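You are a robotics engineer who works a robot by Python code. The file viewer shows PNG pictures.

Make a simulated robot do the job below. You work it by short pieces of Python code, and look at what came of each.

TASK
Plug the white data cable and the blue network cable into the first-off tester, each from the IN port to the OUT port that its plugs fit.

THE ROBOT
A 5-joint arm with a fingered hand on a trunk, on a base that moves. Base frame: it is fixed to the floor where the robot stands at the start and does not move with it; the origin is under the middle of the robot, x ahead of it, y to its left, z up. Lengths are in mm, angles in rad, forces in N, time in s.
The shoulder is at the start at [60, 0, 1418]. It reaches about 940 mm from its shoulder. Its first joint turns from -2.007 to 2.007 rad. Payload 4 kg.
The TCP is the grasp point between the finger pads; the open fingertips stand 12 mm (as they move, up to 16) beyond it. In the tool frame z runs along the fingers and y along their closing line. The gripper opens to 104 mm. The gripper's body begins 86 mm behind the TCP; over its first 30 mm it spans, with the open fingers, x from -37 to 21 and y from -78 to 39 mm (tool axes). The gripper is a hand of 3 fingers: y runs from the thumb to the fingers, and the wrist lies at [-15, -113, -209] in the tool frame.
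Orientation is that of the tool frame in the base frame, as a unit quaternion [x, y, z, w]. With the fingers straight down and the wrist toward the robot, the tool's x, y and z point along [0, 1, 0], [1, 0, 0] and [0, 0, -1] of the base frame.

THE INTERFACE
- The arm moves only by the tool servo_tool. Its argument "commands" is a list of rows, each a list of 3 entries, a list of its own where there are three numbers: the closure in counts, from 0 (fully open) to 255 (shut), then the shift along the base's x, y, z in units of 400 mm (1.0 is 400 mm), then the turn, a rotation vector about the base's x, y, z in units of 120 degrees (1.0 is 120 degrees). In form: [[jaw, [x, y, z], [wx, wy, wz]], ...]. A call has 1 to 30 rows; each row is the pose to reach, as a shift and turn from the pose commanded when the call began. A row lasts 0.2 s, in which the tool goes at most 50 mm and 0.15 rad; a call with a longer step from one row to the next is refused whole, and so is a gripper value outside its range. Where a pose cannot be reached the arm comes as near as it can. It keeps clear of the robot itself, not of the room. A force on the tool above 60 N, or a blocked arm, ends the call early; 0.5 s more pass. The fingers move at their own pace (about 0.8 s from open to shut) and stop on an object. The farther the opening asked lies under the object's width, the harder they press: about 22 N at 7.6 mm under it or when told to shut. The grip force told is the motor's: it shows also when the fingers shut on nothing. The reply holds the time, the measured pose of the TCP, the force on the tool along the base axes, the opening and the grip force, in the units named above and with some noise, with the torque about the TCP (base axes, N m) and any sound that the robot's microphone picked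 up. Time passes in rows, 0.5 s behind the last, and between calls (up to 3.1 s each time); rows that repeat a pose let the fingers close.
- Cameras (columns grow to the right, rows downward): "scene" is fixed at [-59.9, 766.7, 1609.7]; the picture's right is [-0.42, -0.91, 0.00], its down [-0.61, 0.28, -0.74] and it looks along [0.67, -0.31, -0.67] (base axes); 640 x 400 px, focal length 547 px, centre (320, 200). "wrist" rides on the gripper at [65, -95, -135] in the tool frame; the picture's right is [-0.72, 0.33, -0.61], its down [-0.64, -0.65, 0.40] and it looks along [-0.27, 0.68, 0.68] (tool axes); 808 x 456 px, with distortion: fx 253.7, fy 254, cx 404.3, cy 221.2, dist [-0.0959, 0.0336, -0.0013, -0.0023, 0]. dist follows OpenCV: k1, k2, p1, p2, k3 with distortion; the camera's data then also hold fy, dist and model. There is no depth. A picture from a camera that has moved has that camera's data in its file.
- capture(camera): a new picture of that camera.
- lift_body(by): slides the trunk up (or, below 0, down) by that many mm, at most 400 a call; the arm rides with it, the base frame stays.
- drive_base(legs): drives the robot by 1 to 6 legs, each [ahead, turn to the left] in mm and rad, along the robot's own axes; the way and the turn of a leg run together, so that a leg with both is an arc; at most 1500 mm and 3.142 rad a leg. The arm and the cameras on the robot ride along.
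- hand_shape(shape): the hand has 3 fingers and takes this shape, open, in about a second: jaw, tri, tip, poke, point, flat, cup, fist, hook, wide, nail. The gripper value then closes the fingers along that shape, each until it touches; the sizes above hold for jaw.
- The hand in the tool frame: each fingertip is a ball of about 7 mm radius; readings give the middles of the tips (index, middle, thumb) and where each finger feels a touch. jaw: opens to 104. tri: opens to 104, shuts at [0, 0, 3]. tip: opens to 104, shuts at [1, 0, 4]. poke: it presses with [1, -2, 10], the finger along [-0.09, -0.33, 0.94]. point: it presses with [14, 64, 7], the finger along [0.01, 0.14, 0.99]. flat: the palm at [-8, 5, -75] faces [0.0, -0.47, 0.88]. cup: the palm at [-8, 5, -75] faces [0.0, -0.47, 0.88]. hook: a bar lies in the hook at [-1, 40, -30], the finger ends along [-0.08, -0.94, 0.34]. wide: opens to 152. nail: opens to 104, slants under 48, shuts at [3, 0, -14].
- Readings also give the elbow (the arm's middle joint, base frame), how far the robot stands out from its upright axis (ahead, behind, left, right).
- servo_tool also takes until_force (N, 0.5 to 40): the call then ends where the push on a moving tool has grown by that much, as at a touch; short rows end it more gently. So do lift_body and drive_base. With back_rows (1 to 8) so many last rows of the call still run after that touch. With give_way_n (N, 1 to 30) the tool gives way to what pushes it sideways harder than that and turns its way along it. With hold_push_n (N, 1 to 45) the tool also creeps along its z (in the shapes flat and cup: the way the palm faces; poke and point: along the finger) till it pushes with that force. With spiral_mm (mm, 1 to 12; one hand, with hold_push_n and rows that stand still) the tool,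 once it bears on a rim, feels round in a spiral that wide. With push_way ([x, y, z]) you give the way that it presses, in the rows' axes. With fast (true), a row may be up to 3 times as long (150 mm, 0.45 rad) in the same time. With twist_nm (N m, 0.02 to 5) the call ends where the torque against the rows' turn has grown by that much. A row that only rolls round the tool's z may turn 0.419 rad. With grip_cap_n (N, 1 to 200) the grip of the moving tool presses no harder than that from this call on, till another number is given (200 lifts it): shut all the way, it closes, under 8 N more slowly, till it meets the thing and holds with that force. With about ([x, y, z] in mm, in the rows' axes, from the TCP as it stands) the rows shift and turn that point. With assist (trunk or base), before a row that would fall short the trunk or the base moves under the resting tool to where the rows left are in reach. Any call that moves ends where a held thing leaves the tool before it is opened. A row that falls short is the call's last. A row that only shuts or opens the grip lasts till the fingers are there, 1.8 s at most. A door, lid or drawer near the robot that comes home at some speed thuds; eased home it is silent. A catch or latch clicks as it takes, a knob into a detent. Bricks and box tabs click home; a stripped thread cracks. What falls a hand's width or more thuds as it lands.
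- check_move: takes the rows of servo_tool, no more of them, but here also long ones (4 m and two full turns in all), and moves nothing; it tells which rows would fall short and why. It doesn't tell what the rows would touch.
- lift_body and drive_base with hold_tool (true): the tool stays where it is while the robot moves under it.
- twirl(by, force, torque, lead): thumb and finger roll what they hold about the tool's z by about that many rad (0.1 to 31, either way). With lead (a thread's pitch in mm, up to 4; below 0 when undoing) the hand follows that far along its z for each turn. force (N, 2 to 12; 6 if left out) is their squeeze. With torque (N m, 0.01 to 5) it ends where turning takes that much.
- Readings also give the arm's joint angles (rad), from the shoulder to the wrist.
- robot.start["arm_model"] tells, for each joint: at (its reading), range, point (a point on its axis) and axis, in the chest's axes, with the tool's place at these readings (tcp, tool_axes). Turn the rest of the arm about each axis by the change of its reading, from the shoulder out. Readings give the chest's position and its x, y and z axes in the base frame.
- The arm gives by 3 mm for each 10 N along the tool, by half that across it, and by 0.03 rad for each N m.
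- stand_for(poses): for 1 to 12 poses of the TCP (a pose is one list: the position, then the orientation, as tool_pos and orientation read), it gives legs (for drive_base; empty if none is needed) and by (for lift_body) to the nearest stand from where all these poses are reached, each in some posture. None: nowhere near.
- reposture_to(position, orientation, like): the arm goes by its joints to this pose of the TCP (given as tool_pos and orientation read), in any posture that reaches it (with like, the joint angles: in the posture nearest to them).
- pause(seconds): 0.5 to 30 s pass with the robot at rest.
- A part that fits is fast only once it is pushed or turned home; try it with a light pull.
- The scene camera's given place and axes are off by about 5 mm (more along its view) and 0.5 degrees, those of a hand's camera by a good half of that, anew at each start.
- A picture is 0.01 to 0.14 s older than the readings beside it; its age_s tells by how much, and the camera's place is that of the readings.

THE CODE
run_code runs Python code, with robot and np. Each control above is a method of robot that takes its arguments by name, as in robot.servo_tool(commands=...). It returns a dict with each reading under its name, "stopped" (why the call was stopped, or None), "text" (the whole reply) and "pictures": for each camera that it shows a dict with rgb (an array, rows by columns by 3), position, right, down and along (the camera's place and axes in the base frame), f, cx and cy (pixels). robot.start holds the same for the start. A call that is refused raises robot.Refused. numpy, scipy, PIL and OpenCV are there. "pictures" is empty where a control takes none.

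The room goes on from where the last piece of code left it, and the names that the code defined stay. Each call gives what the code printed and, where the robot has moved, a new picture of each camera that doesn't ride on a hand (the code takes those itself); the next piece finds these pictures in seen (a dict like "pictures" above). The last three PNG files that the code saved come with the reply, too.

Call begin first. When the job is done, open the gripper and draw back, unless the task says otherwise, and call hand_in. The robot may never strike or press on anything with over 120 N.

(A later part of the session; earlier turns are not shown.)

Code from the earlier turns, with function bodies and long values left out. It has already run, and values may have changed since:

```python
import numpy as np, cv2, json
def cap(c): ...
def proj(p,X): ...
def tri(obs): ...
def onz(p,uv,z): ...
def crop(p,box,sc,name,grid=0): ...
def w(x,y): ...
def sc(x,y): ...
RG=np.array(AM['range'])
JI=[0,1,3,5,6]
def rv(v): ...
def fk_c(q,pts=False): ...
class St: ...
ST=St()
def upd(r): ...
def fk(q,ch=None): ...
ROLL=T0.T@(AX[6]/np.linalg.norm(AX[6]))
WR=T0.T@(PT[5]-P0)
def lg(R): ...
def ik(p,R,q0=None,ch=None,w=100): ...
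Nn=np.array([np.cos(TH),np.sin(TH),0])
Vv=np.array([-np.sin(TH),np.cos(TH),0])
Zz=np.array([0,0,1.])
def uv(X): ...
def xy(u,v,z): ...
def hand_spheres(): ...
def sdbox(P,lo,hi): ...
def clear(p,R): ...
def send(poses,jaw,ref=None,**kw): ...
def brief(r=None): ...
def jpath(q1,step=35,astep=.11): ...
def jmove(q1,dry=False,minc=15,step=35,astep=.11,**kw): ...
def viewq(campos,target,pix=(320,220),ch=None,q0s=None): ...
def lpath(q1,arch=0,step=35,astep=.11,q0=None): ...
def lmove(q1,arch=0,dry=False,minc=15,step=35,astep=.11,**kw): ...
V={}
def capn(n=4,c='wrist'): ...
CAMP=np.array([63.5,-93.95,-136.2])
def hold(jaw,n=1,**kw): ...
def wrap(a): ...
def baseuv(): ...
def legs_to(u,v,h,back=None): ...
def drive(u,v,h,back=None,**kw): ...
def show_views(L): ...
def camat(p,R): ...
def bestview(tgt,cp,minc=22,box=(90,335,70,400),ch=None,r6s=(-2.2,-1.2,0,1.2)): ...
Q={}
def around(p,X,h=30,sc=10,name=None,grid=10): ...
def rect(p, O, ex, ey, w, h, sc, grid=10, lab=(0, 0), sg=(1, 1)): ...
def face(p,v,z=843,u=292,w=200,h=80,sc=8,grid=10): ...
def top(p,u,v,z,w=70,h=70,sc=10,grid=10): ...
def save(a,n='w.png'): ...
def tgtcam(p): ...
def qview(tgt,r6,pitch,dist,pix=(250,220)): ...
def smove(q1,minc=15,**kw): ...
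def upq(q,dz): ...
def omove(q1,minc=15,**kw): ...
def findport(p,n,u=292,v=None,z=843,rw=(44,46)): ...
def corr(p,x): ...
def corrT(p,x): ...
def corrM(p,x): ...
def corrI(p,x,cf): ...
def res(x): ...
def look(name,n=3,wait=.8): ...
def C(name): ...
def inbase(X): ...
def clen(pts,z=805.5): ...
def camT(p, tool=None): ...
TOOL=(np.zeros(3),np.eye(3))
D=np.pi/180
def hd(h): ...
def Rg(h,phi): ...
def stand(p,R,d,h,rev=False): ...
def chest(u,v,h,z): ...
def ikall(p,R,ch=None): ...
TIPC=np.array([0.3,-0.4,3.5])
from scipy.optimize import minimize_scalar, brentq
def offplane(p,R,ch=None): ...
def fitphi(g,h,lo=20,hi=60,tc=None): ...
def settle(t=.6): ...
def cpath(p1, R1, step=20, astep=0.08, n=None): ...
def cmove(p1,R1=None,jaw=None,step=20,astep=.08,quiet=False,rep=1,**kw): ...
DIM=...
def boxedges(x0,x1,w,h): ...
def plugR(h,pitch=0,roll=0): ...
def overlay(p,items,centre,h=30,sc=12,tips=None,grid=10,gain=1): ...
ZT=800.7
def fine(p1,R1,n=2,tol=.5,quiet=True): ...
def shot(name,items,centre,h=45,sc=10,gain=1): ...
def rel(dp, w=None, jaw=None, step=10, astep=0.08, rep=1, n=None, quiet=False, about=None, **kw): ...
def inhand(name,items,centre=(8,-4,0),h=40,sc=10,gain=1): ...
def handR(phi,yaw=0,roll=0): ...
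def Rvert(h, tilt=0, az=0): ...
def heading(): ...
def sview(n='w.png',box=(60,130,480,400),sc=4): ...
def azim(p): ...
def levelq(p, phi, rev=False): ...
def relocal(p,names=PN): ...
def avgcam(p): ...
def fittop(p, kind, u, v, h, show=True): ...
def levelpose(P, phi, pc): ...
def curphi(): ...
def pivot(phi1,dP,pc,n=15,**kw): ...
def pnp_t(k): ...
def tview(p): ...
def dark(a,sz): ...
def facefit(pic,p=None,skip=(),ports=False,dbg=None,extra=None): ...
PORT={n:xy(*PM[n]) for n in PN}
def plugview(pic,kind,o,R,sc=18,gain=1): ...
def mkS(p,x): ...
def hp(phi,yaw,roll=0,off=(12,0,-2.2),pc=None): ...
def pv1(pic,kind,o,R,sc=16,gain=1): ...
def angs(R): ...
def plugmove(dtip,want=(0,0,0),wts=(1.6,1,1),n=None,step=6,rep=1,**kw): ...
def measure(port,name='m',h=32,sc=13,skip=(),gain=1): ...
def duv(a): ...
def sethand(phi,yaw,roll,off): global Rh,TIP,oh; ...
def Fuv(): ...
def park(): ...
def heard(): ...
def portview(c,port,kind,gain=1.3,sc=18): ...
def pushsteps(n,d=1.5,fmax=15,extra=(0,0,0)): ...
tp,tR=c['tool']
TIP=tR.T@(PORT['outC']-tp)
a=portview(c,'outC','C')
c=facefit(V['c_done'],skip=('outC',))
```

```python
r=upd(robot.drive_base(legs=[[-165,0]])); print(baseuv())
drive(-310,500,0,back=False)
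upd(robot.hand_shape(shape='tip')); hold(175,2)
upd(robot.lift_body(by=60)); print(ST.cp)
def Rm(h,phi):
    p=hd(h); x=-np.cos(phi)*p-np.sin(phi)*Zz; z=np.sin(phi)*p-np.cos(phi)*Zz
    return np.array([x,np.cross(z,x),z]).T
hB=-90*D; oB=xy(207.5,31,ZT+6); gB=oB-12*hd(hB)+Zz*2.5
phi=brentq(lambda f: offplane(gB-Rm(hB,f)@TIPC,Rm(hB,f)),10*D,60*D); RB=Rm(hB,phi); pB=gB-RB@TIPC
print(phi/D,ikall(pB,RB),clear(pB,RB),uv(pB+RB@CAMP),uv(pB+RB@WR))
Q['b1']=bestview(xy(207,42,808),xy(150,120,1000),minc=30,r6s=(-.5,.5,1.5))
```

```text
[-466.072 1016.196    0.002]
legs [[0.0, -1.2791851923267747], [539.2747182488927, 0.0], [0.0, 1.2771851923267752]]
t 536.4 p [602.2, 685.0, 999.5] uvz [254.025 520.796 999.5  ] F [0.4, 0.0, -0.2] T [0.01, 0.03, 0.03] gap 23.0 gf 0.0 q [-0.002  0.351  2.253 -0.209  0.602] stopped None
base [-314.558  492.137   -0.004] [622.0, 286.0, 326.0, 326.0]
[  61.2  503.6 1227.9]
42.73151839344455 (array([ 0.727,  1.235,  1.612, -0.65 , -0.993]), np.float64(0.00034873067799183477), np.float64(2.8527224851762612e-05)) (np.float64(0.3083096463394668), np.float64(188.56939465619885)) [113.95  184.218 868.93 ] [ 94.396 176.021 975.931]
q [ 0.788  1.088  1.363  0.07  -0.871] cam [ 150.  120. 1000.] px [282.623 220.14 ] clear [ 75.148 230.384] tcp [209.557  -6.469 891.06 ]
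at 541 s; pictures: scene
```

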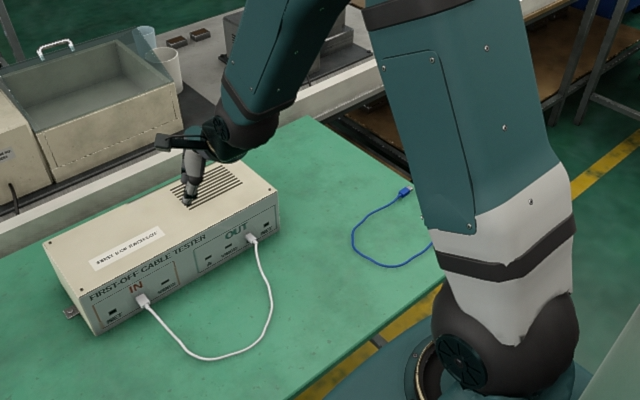

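```python
print(Q['b1'], uv(fk(Q['b1'])[0]), clear(*fk(Q['b1'])))
print(DIM)
lmove(Q['b1'],dry=True);
```

```text
[ 0.788  1.088  1.363  0.07  -0.871] [209.557  -6.469 891.06 ] (np.float64(75.1478613794064), np.float64(230.38433132583123))
{'A': {'L': 22, 'W': 16, 'H': 8, 'l': 9.5, 'w': 12, 'h': 4.5}, 'C': {'L': 21, 'W': 12, 'H': 6.5, 'l': 6.7, 'w': 8.3, 'h': 2.6}, 'N': {'L': 23, 'W': 14.5, 'H': 12, 'l': 12, 'w': 11.7, 'h': 8}}
rows 16 min clear [75.148 77.687] err 0.0
at 541 s; pictures: none, as the robot has not moved
```

```python
lmove(Q['b1'])
c=look('b1n')
save(c['rgb'],'raw.png')
o1,h1=fittop(c,'N',207.5,31,-np.pi/2)
save(np.hstack([top(c,207,40,ZT+12,70,70,10),top(c,140,110,ZT+3,280,280,2.5,20)]),'w.png')
```

```text
rows 16 min clear [75.148 77.687] err 0.0
t 544.3 p [701.3, 166.9, 890.3] uvz [209.764  -4.836 890.3  ] F [-0.1, -0.3, 0.1] T [-0.01, 0.01, -0.02] gap 33.2 gf 0.1 q [ 0.785  1.086  1.367  0.073 -0.866] stopped None
   > joints allow a turn about the tool's z of: [0.0, 0.0]
fit N [209.018  31.566 806.7  ] -86.81389672884765
at 545 s; pictures: scene, raw.png, w.png
```

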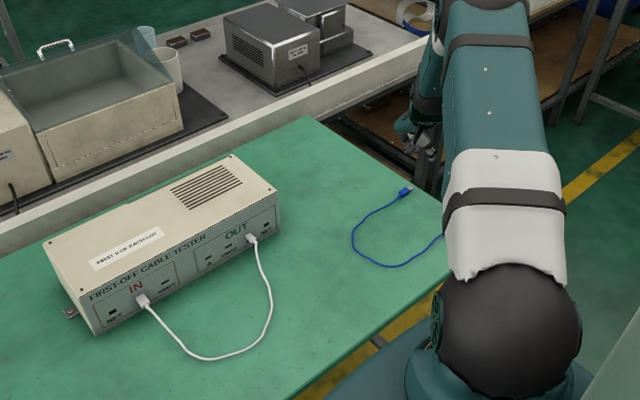

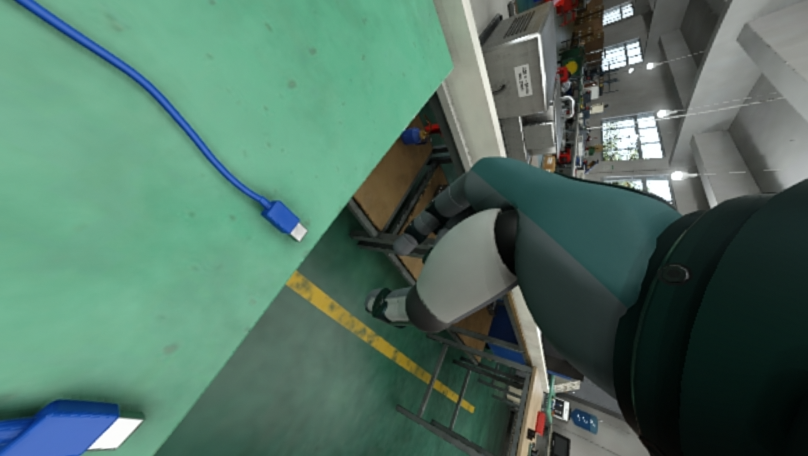

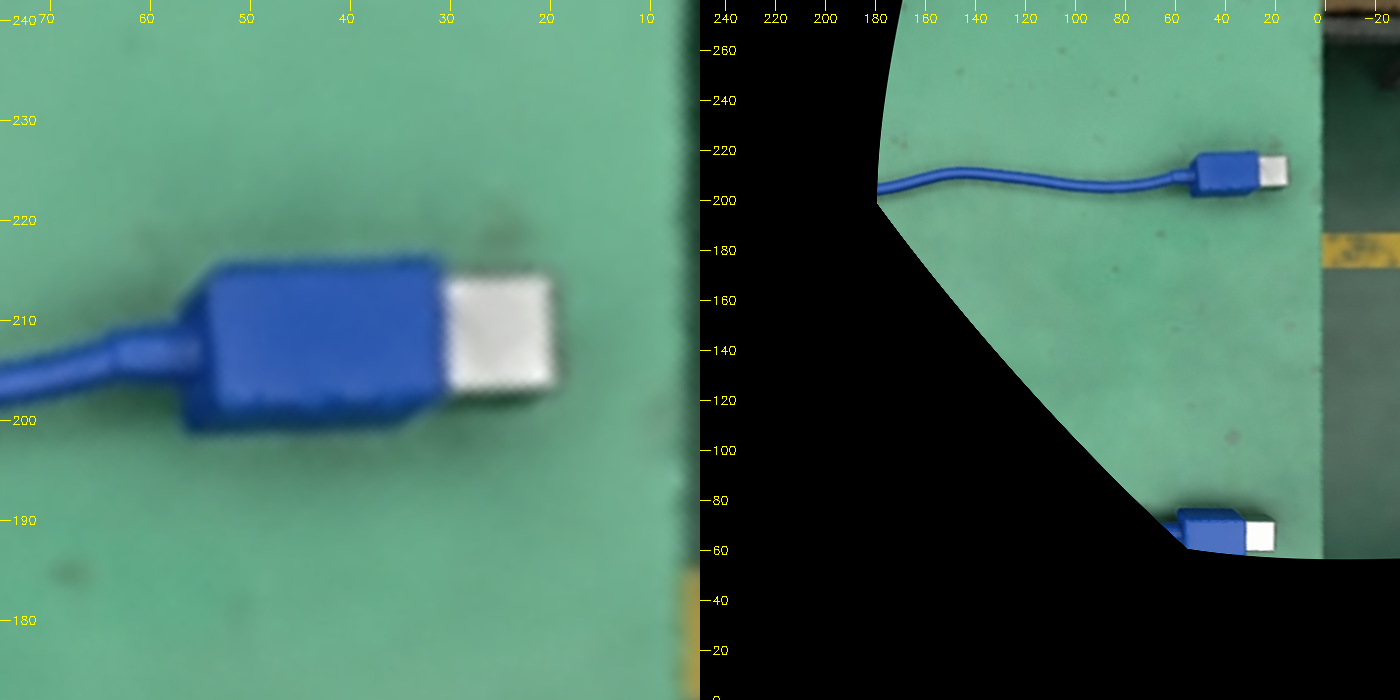

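```python
hB=-88.5*D; oB=xy(208.6,30.8,ZT+6); gB=oB-12.5*hd(hB)+Zz*2.5
phi=brentq(lambda f: offplane(gB-Rm(hB,f)@TIPC,Rm(hB,f)),20*D,70*D); RB=Rm(hB,phi); pB=gB-RB@TIPC
print(phi/D,uv(pB),ikall(pB,RB))
for P in [(208.6,43,860),(208,150,870),(205,300,870),(200,450,870),(190,600,870),(160,730,870),(125,815,860),(125,815,809)]:
    p,R,h=levelpose(xy(*P),-phi,TIPC); q,e,a=ikall(p,R); print(P,round(h/D-180,1),q,round(e,1),np.round(clear(p,R)))
print(RG[JI])
sc_=cap('scene')
save(top(sc_,200,520,ZT,1100,520,1.4,50),'w.png')
```

```text
45.26004077565376 [208.613  45.58  811.877] (array([ 0.724,  1.245,  1.621, -0.698, -1.033]), np.float64(0.0003981614003518615), np.float64(3.183203697120018e-05))
(208.6, 43, 860) -88.5 [ 0.724  1.108  1.717 -0.657 -1.033] 0.0 [ 51. 192.]
(208, 150, 870) -80.6 [ 0.586  1.012  1.982 -0.826 -1.033] 0.0 [ 61. 105.]
(205, 300, 870) -66.4 [ 0.339  0.977  2.22  -1.029 -1.033] 0.0 [61. 26.]
(200, 450, 870) -48.8 [ 0.031  0.978  2.336 -1.146 -1.033] 0.0 [61. 46.]
(190, 600, 870) -29.9 [-0.298  0.978  2.332 -1.142 -1.033] 0.0 [61. 74.]
(160, 730, 870) -13.9 [-0.578  0.975  2.276 -1.083 -1.033] 0.0 [ 61. 119.]
(125, 815, 860) -3.5 [-0.759  1.009  2.199 -1.041 -1.033] 0.0 [ 51. 172.]
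(125, 815, 809) -3.5 [-0.759  1.169  2.095 -1.096 -1.033] 0.0 [  0. 172.]
[[-1.955  1.955]
 [-0.314  2.705]
 [ 0.035  2.566]
 [-2.007  2.007]
 [-3.002  3.002]]
at 545 s; pictures: w.png
```

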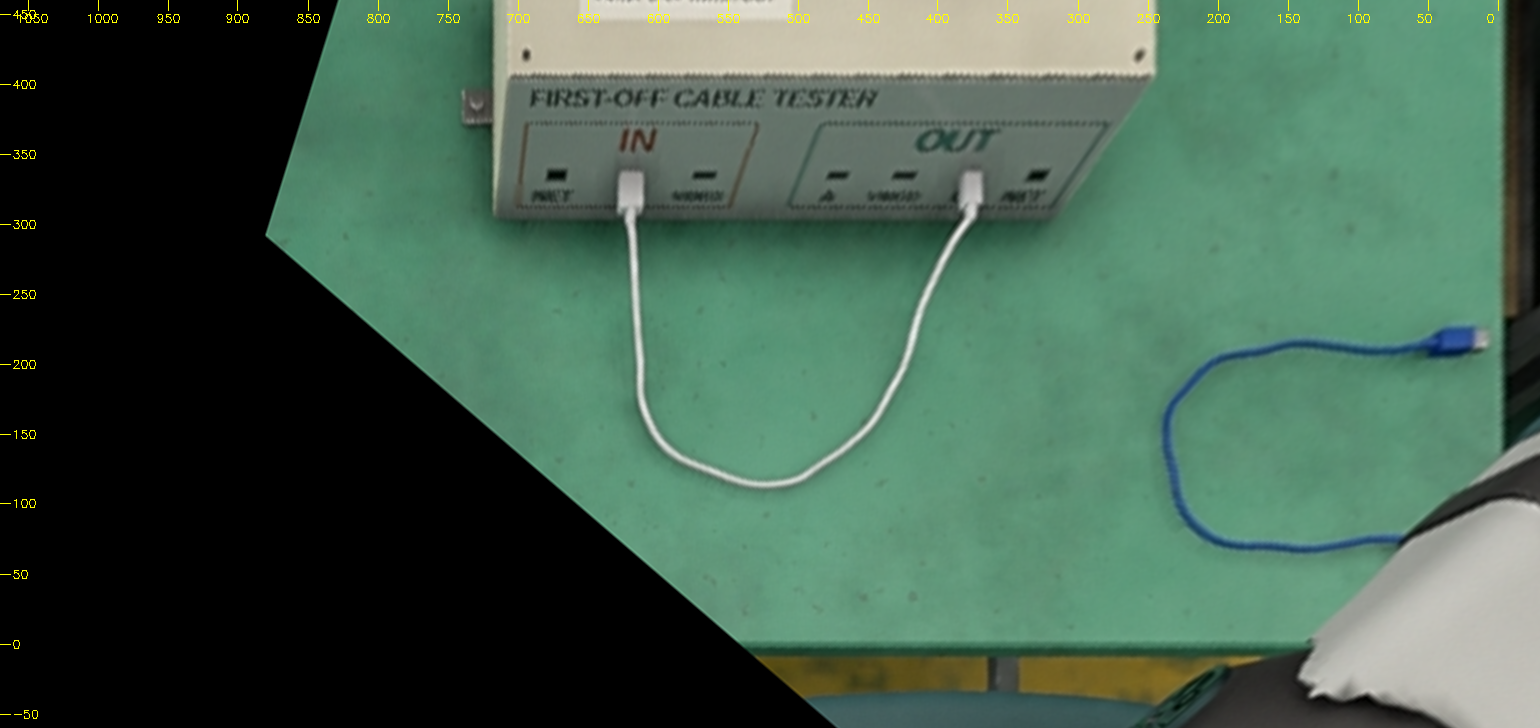

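```python
p,R,h=levelpose(gB+Zz*30,-phi,TIPC); q,e,a=ikall(p,R)
lmove(q,arch=10)
c=look('b1p')
save(c['rgb'],'raw.png')
print(ST.r['fingertips'], uv(ST.p+ST.R@TIPC))
o1,h1=fittop(c,'N',208.6,31,-np.pi/2)
save(np.hstack([top(c,208,40,ZT+12,70,70,10),top(c,208,40,ZT,70,70,10)]),'w.png')
```

```text
rows 4 min clear [ 30.364 188.363] err 0.0
t 546.2 p [684.8, 212.8, 839.9] uvz [206.251  43.813 839.9  ] F [-0.3, -1.0, 0.5] T [0.0, 0.01, 0.01] gap 33.2 gf 0.0 q [ 0.726  1.166  1.679 -0.681 -1.038] stopped None
   > joints allow a turn about the tool's z of: [0.0, 0.0]
[[-0.5, 22.5, 4.5], [-8.8, -4.3, -47.5], [-0.7, -23.9, 2.7]] [206.353  41.287 837.333]
fit N [212.924  30.061 806.7  ] -82.43386336947742
at 547 s; pictures: scene, raw.png, w.png
```

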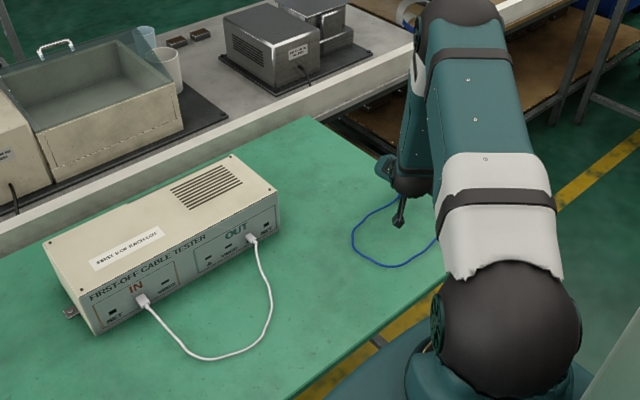

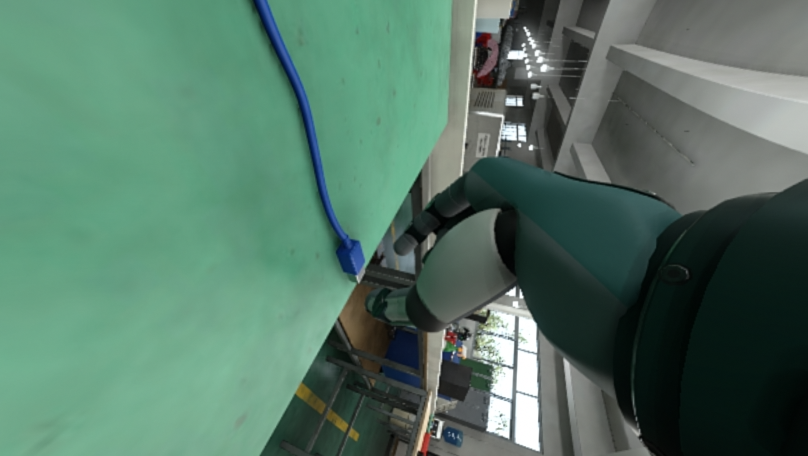

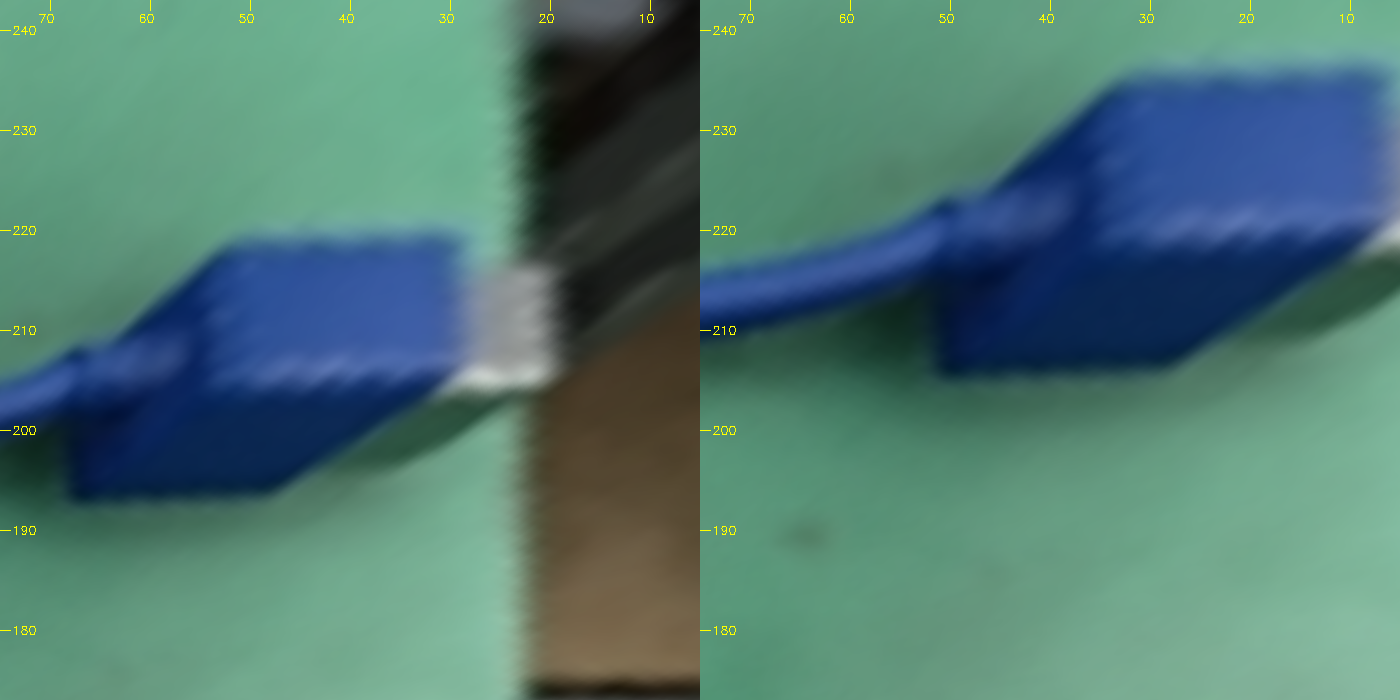

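```python
rel(duv([2.5,2.5,-15]),about=TIPC,step=5,jaw=185,quiet=True)
rel(-Zz*16,about=TIPC,step=1,until_force=3)
print(uv(ST.p+ST.R@TIPC),[uv(ST.p+ST.R@np.array(t)) for t in ST.r['fingertips']],ST.r.get('touch'))
c=look('b1q')
def tipcrop(pic,box=(330,190,450,340),sc=6): return crop(pic,box,sc,None)
save(tipcrop(c),'w.png')
```

```text
t 552.7 p [687.1, 214.1, 811.9] uvz [208.816  44.445 811.9  ] F [-0.1, 0.1, 2.5] T [-0.06, 0.0, 0.0] gap 30.8 gf 0.0 q [ 0.724  1.248  1.616 -0.698 -1.035] stopped stopped in row 17: the force on the tool changed by as much as was asked; the commanded pose now lies on the row's line, as far along as the tool got
   > touch: [[3.9, 21.8, 11.5], -, [3.5, -25.7, 12.0]]
   > joints allow a turn about the tool's z of: [0.0, 0.0]
   > stopped in row 17: the force on the tool changed by as much as was asked; the commanded pose now lies on the row's line, as far along as the tool got
[208.478  42.155 809.227] [array([229.839,  43.814, 808.842]), array([203.789,  71.917, 851.55 ]), array([186.985,  41.625, 809.746])] [[3.9, 21.8, 11.5], None, [3.5, -25.7, 12.0]]
at 553 s; pictures: scene, w.png
```

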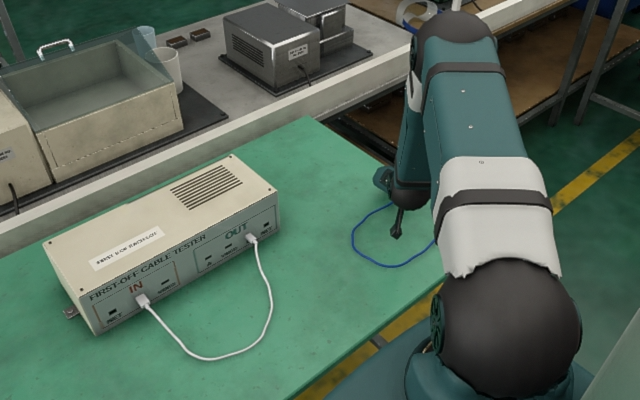

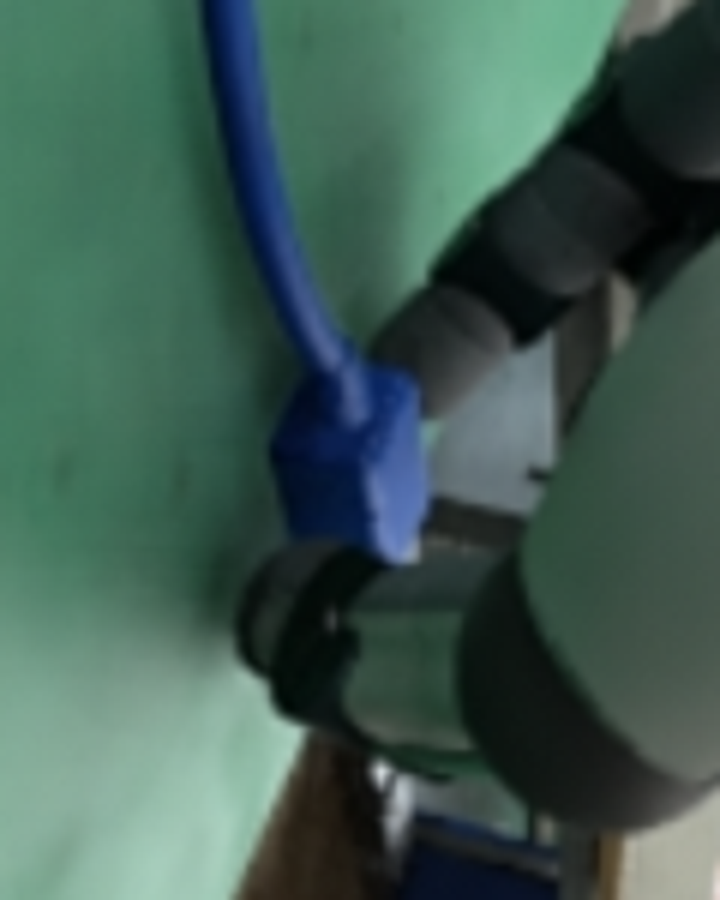

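```python
hold(255,5,grip_cap_n=5,hold_push_n=3,push_way=[0,0,-1]); brief()
print(ST.r['fingertips'])
hold(255,3,grip_cap_n=12); brief()
print(ST.r['fingertips'])
c=look('b1r')
save(tipcrop(c),'w.png')
```

```text
t 555.1 p [687.3, 214.4, 811.5] uvz [209.09   44.679 811.5  ] F [0.1, -0.4, 3.8] T [-0.03, -0.07, 0.02] gap 19.5 gf 5.0 q [ 0.723  1.25   1.614 -0.702 -1.035] stopped None
   > mean force: [0.27, 0.17, 2.53]
   > touch: [[1.3, 12.6, 7.8], -, [0.3, -8.7, 3.1]]
   > joints allow a turn about the tool's z of: [0.0, 0.0]
[[1.2, 14.4, 3.1], [-8.9, -3.1, -55.9], [-0.9, -12.3, 1.7]]
t 555.8 p [687.4, 214.5, 811.5] uvz [209.213  44.749 811.5  ] F [1.0, -1.0, 3.3] T [-0.02, -0.06, 0.02] gap 16.2 gf 12.3 q [ 0.723  1.25   1.614 -0.702 -1.035] stopped None
   > mean force: [1.09, -0.32, 3.5]
   > touch: [[0.9, 9.8, 4.8], -, [-0.2, -5.4, 2.8]]
   > joints allow a turn about the tool's z of: [0.0, 0.0]
[[1.1, 12.9, 2.9], [-9.0, -2.9, -57.6], [-0.5, -12.6, 1.7]]
at 557 s; pictures: scene, w.png
```

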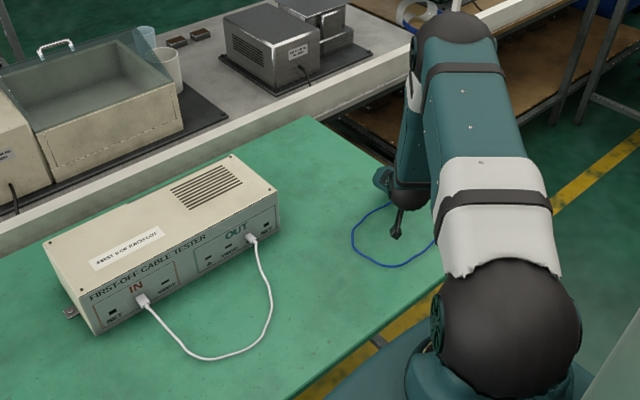

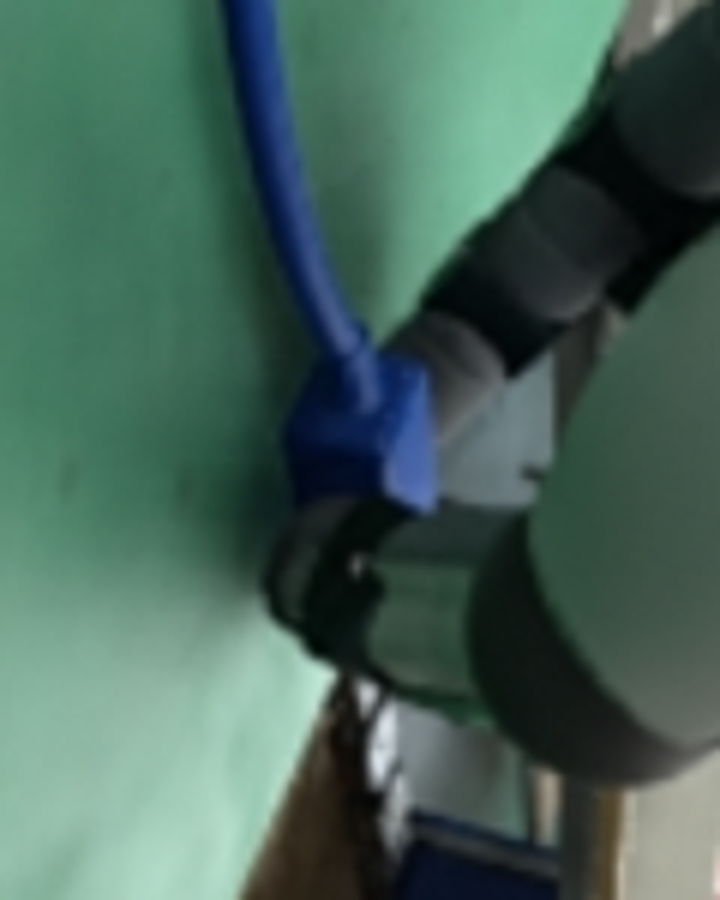

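```python
rel(Zz*12,about=TIPC,step=3,rep=3,grip_cap_n=15)
print(ST.r['fingertips'])
c=look('b1s')
def drawbox(pic,o,R,kind,box,sc):
    a=crop(pic,box,sc,None); d=DIM[kind]
    for (x0,x1,w,h_),col in (((-d['L'],0,d['W'],d['H']),(255,0,0)),((0,d['l'],d['w'],d['h']),(255,255,0))):
        P=np.array([[x,y*w/2,z*h_/2] for x in (x0,x1) for y in (-1,1) for z in (-1,1)])
        px=proj(pic,o+P@R.T); px=((px-box[:2]+.5)*sc).astype(int)
        for i in range(8):
            for j in range(i):
                if bin(i^j).count('1')==1: cv2.line(a,tuple(map(int,px[i])),tuple(map(int,px[j])),col,1)
    return a
def handM(phi,yaw=0,pitch=0,roll=0):
    c_,s_=np.cos(phi),np.sin(phi); R=np.array([[-c_,0,s_],[0,1,0],[-s_,0,-c_]]).T
    return R@rv([0,0,yaw])@rv([0,-pitch,0])@rv([roll,0,0])
ct=camT(V['b1s'],TOOL)
out=[]
for yaw in (0,10):
    R=handM(phi,yaw*D); out.append(drawbox(ct,np.array(TIPC)+R@[11,0,-2.5],R,'N',np.array((345,215,425,305)),9))
save(np.hstack(out),'w.png')
```

```text
t 558.1 p [688.7, 214.7, 821.1] uvz [210.519  44.591 821.1  ] F [0.5, 0.5, 0.3] T [0.0, -0.01, 0.01] gap 16.0 gf 7.1 q [ 0.723  1.222  1.634 -0.689 -1.035] stopped None
   > mean force: [0.0, 0.08, -0.34]
   > touch: [[1.6, 7.8, 3.1], -, [0.0, -7.4, 1.6]]
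   > joints allow a turn about the tool's z of: [0.0, 0.0]
[[1.1, 12.9, 2.9], [-10.0, -2.1, -58.8], [-0.5, -13.1, 2.7]]
at 559 s; pictures: scene, w.png
```

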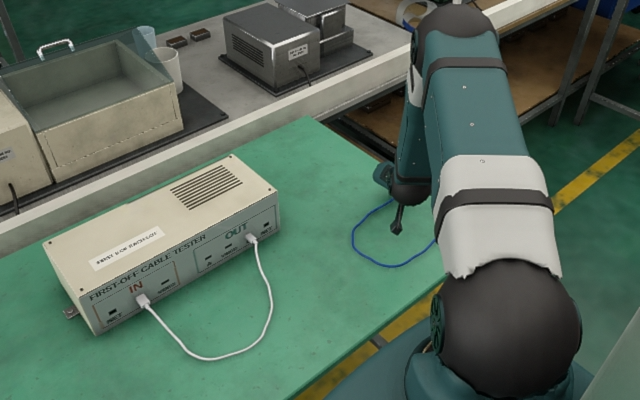

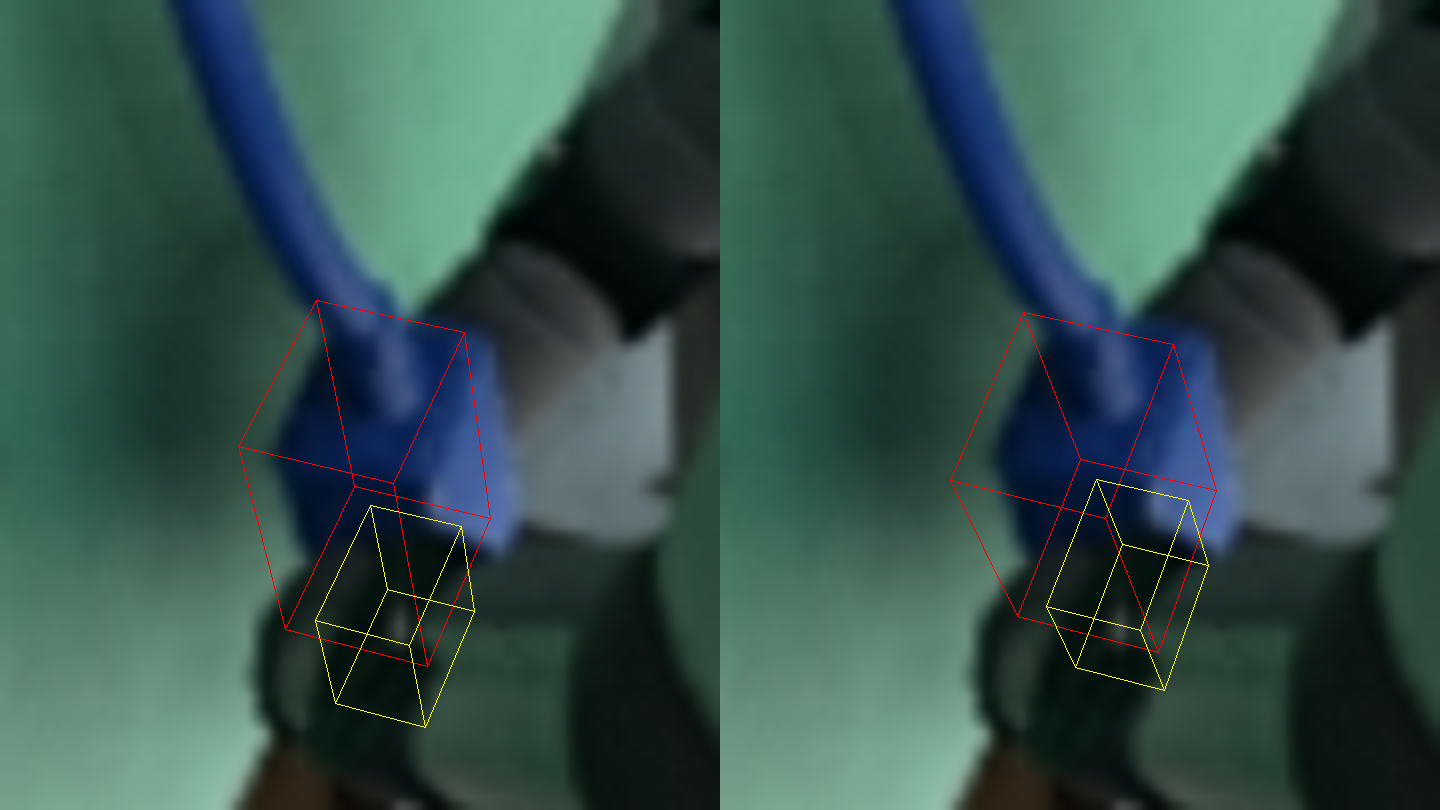

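```python
hold(255,3,grip_cap_n=30); brief()
def levelpath(Ps,phi_,pc,step=18,**kw):
    pf,Rf=fk(ST.q); P0=pf+Rf@np.array(pc); q=ST.q; ps=[(pf,Rf)]
    for P in Ps:
        n=max(1,int(np.ceil(np.linalg.norm(P-P0)/step)))
        for i in range(1,n+1):
            p,R,h=levelpose(P0+(P-P0)*i/n,phi_,np.array(pc)); q,e,a=ik(p,R,q); assert e<1; ps.append(fk(q))
        P0=P
    i=0
    while i<len(ps)-1:
        seg=ps[i+1:i+30]; r=send(seg+[seg[-1]],ST.jaw,ref=ps[i],**kw); i+=len(seg)
        if r['stopped']: break
    brief(); print('   heading',h/D,'pinch',uv(ST.p+ST.R@np.array(pc))); return r
print(curphi()/D)
levelpath([xy(207,55,850),xy(195,150,862),xy(178,280,865)],curphi(),TIPC,step=14)
c=look('b1t'); save(c['rgb'],'raw.png')
ct=camT(V['b1t'],TOOL); R=handM(phi,3*D); save(drawbox(ct,np.array(TIPC)+R@[11,0,-.3],R,'N',np.array((345,215,425,305)),9),'w.png')
```

```text
t 559.7 p [688.7, 214.7, 821.0] uvz [210.519  44.591 821.   ] F [-0.6, -0.3, -0.2] T [0.0, 0.03, 0.0] gap 15.0 gf 10.2 q [ 0.723  1.222  1.634 -0.689 -1.035] stopped None
   > mean force: [-0.13, 0.16, 0.04]
   > touch: [[0.7, 8.3, 2.8], -, [-0.2, -6.2, 2.9]]
   > joints allow a turn about the tool's z of: [0.0, 0.0]
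-45.343186628889036
t 564.2 p [591.3, 433.8, 868.5] uvz [175.8   281.838 868.5  ] F [0.3, 0.2, -0.6] T [0.03, 0.0, 0.02] gap 14.9 gf 9.8 q [ 0.396  0.991  2.264 -1.091 -1.035] stopped None
   > touch: [[0.6, 8.3, 2.9], -, [-0.1, -7.1, 3.0]]
   > joints allow a turn about the tool's z of: [0.0, 0.0]
   heading 110.30103756440438 pinch [176.219 279.551 865.836]
at 565 s; pictures: scene, raw.png, w.png
```

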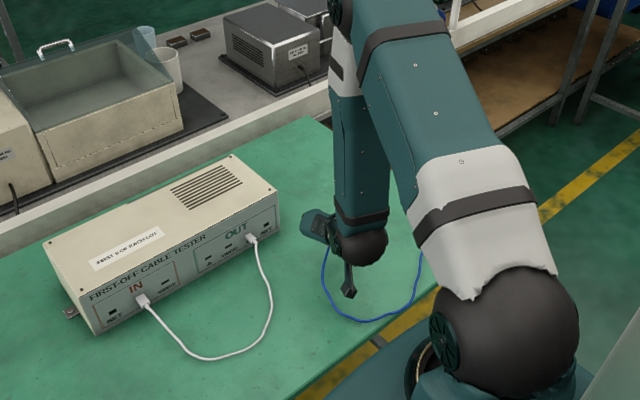

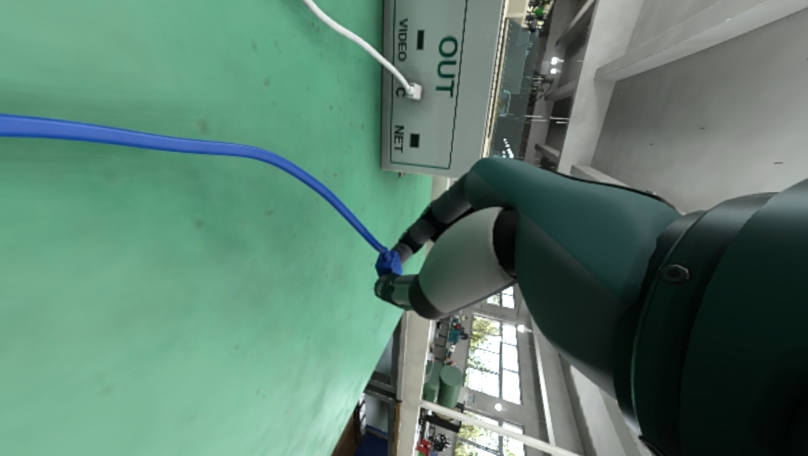

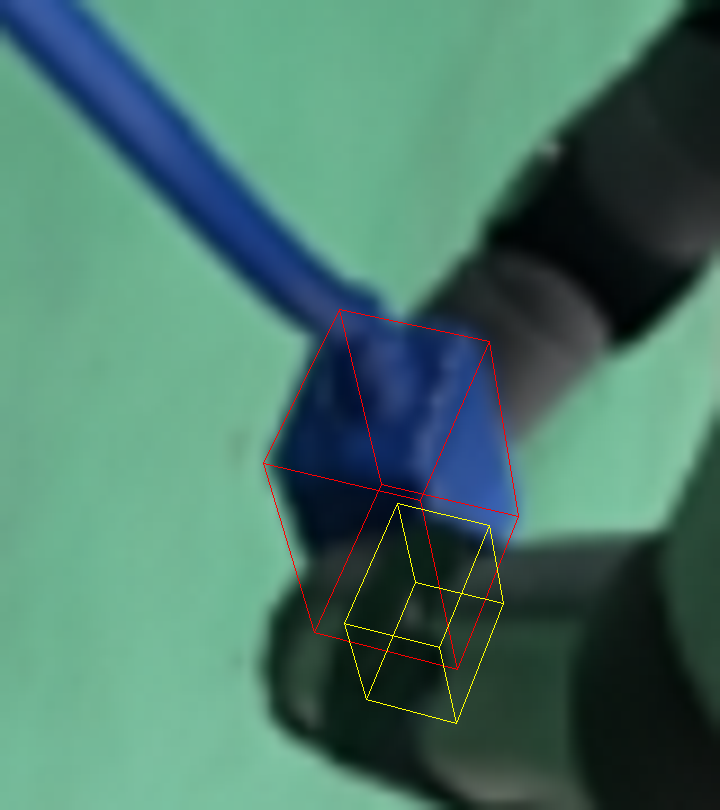

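```python
def smap(n='w.png'): save(top(cap('scene'),200,450,ZT,1000,520,1.5,50),n)
smap()
```

```text
at 565 s; pictures: w.png
```

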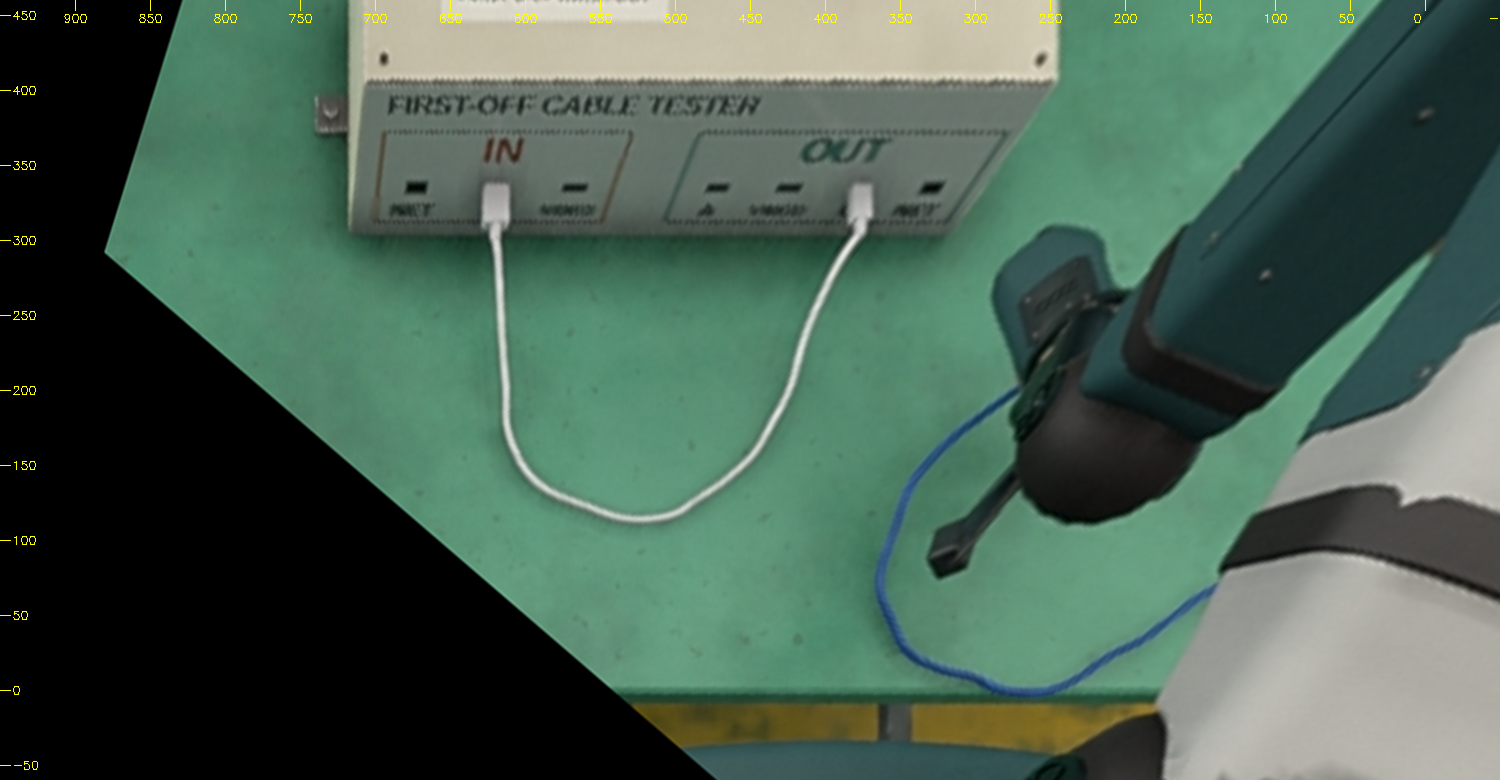

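```python
for P in [(200,320,870),(208,380,875),(210,450,875),(210,520,870)]:
    p,R,h=levelpose(xy(*P),curphi(),TIPC); print(P,np.round(clear(p,R)))
levelpath([xy(200,320,872),xy(206,380,876),xy(208,440,876)],curphi(),TIPC,step=12)
c=look('b1u'); save(c['rgb'],'raw.png'); smap()
```

```text
(200, 320, 870) [61. 32.]
(208, 380, 875) [66. 30.]
(210, 450, 875) [66. 36.]
(210, 520, 870) [61. 44.]
t 568.8 p [578.4, 594.5, 879.0] uvz [206.706 440.065 879.   ] F [0.6, -0.4, -0.4] T [0.02, -0.02, 0.02] gap 13.0 gf 9.9 q [ 0.052  0.956  2.325 -1.121 -1.037] stopped None
   > touch: [[1.3, 7.9, 3.2], -, [-0.2, -6.6, 3.7]]
   > joints allow a turn about the tool's z of: [0.0, 0.0]
   heading 130.11882343684397 pinch [207.88  438.059 876.336]
at 570 s; pictures: scene, raw.png, w.png
```

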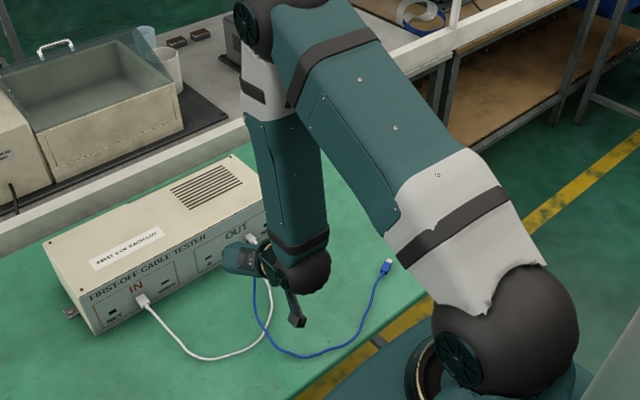

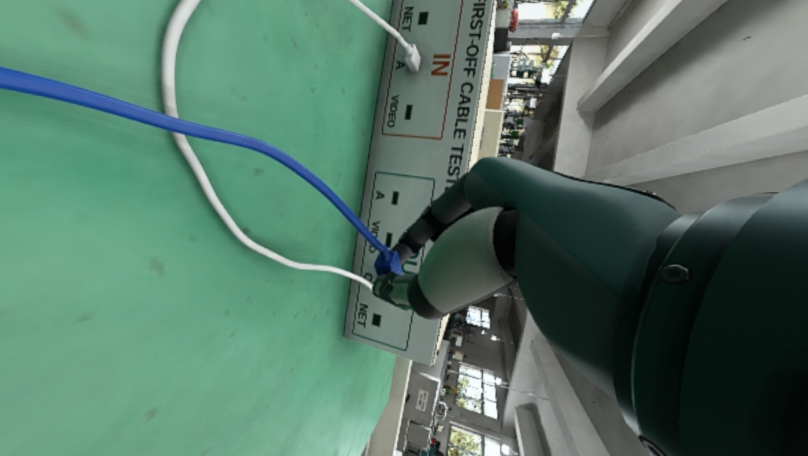

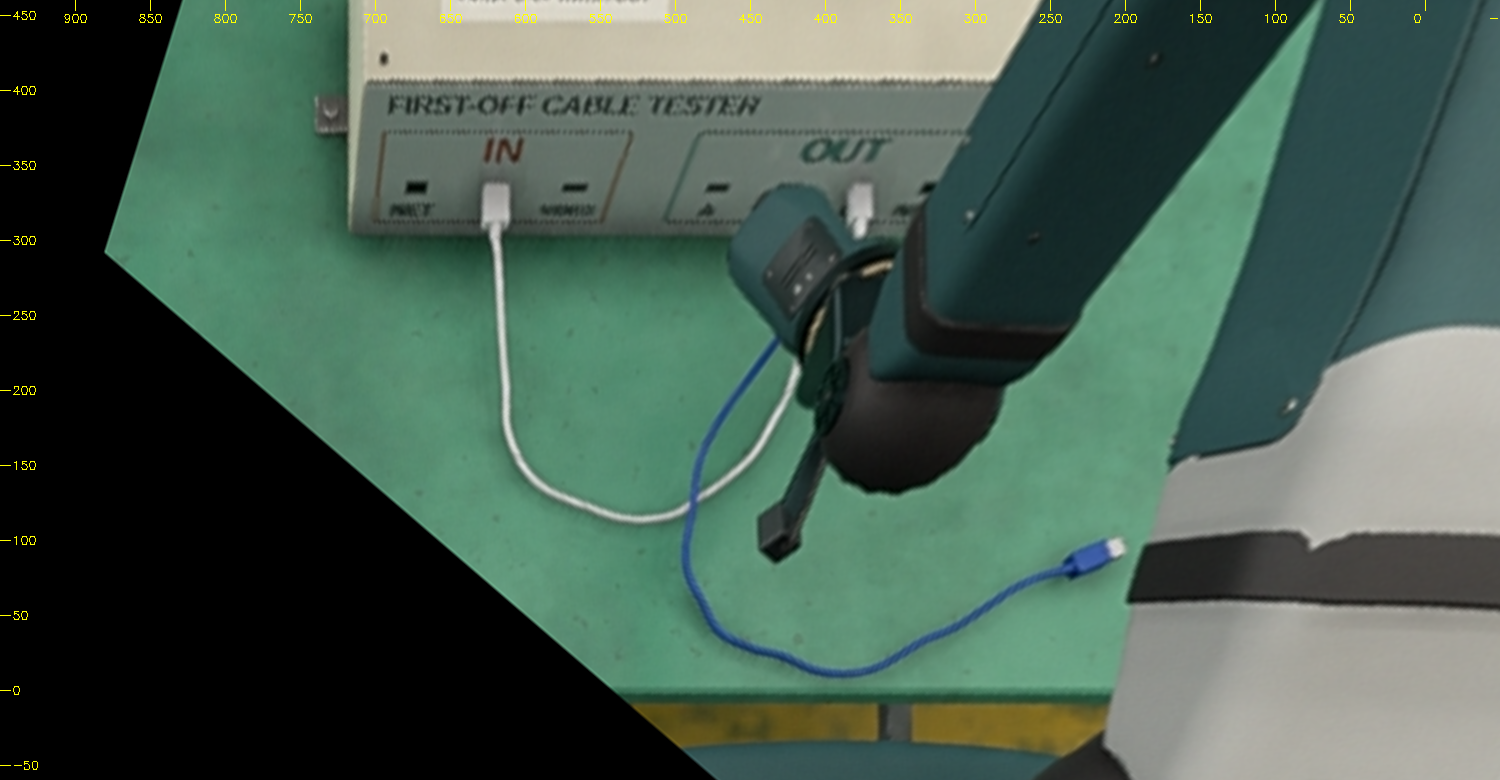

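```python
def cabcrop(name): return crop(V[name],(250,130,430,320),4,None)
ax=ST.R@ROLL
print(ROLL,uv(ST.p+ax*100)-uv(ST.p))
s0=cap('scene')
rel([0,0,0],w=-ax*0.35,about=TIPC,rep=2); look('t1'); s1=cap('scene')
rel([0,0,0],w=ax*0.35,about=TIPC,rep=2); look('t2')
save(np.hstack([cabcrop('b1u'),cabcrop('t1')]),'w.png')
save(np.hstack([top(s_,170,400,ZT,450,400,1.8,50) for s_ in (s0,s1)]),'w2.png')
```

```text
[0.    0.602 0.799] [ 82.933  -4.905 -55.66 ]
t 571.1 p [578.5, 595.6, 878.0] uvz [207.099 441.097 878.   ] F [-0.5, 0.0, -0.5] T [0.0, -0.05, 0.01] gap 13.0 gf 9.3 q [ 0.035  0.99   2.321 -1.15  -1.375] stopped None
   > mean force: [0.2, -0.47, 0.2]
   > touch: [[0.7, 8.4, 2.9], -, [-0.2, -7.0, 3.2]]
   > joints allow a turn about the tool's z of: [0.0, -0.349]
t 573.5 p [577.5, 594.1, 880.4] uvz [205.732 439.922 880.4  ] F [-1.1, 0.4, 0.7] T [0.0, -0.03, 0.01] gap 13.0 gf 9.5 q [ 0.054  0.96   2.325 -1.129 -1.038] stopped None
   > mean force: [0.12, -0.2, 0.23]
   > touch: [[1.4, 8.3, 2.4], -, [0.0, -7.0, 4.2]]
   > joints allow a turn about the tool's z of: [0.0, 0.0]
at 574 s; pictures: scene, w.png, w2.png
```

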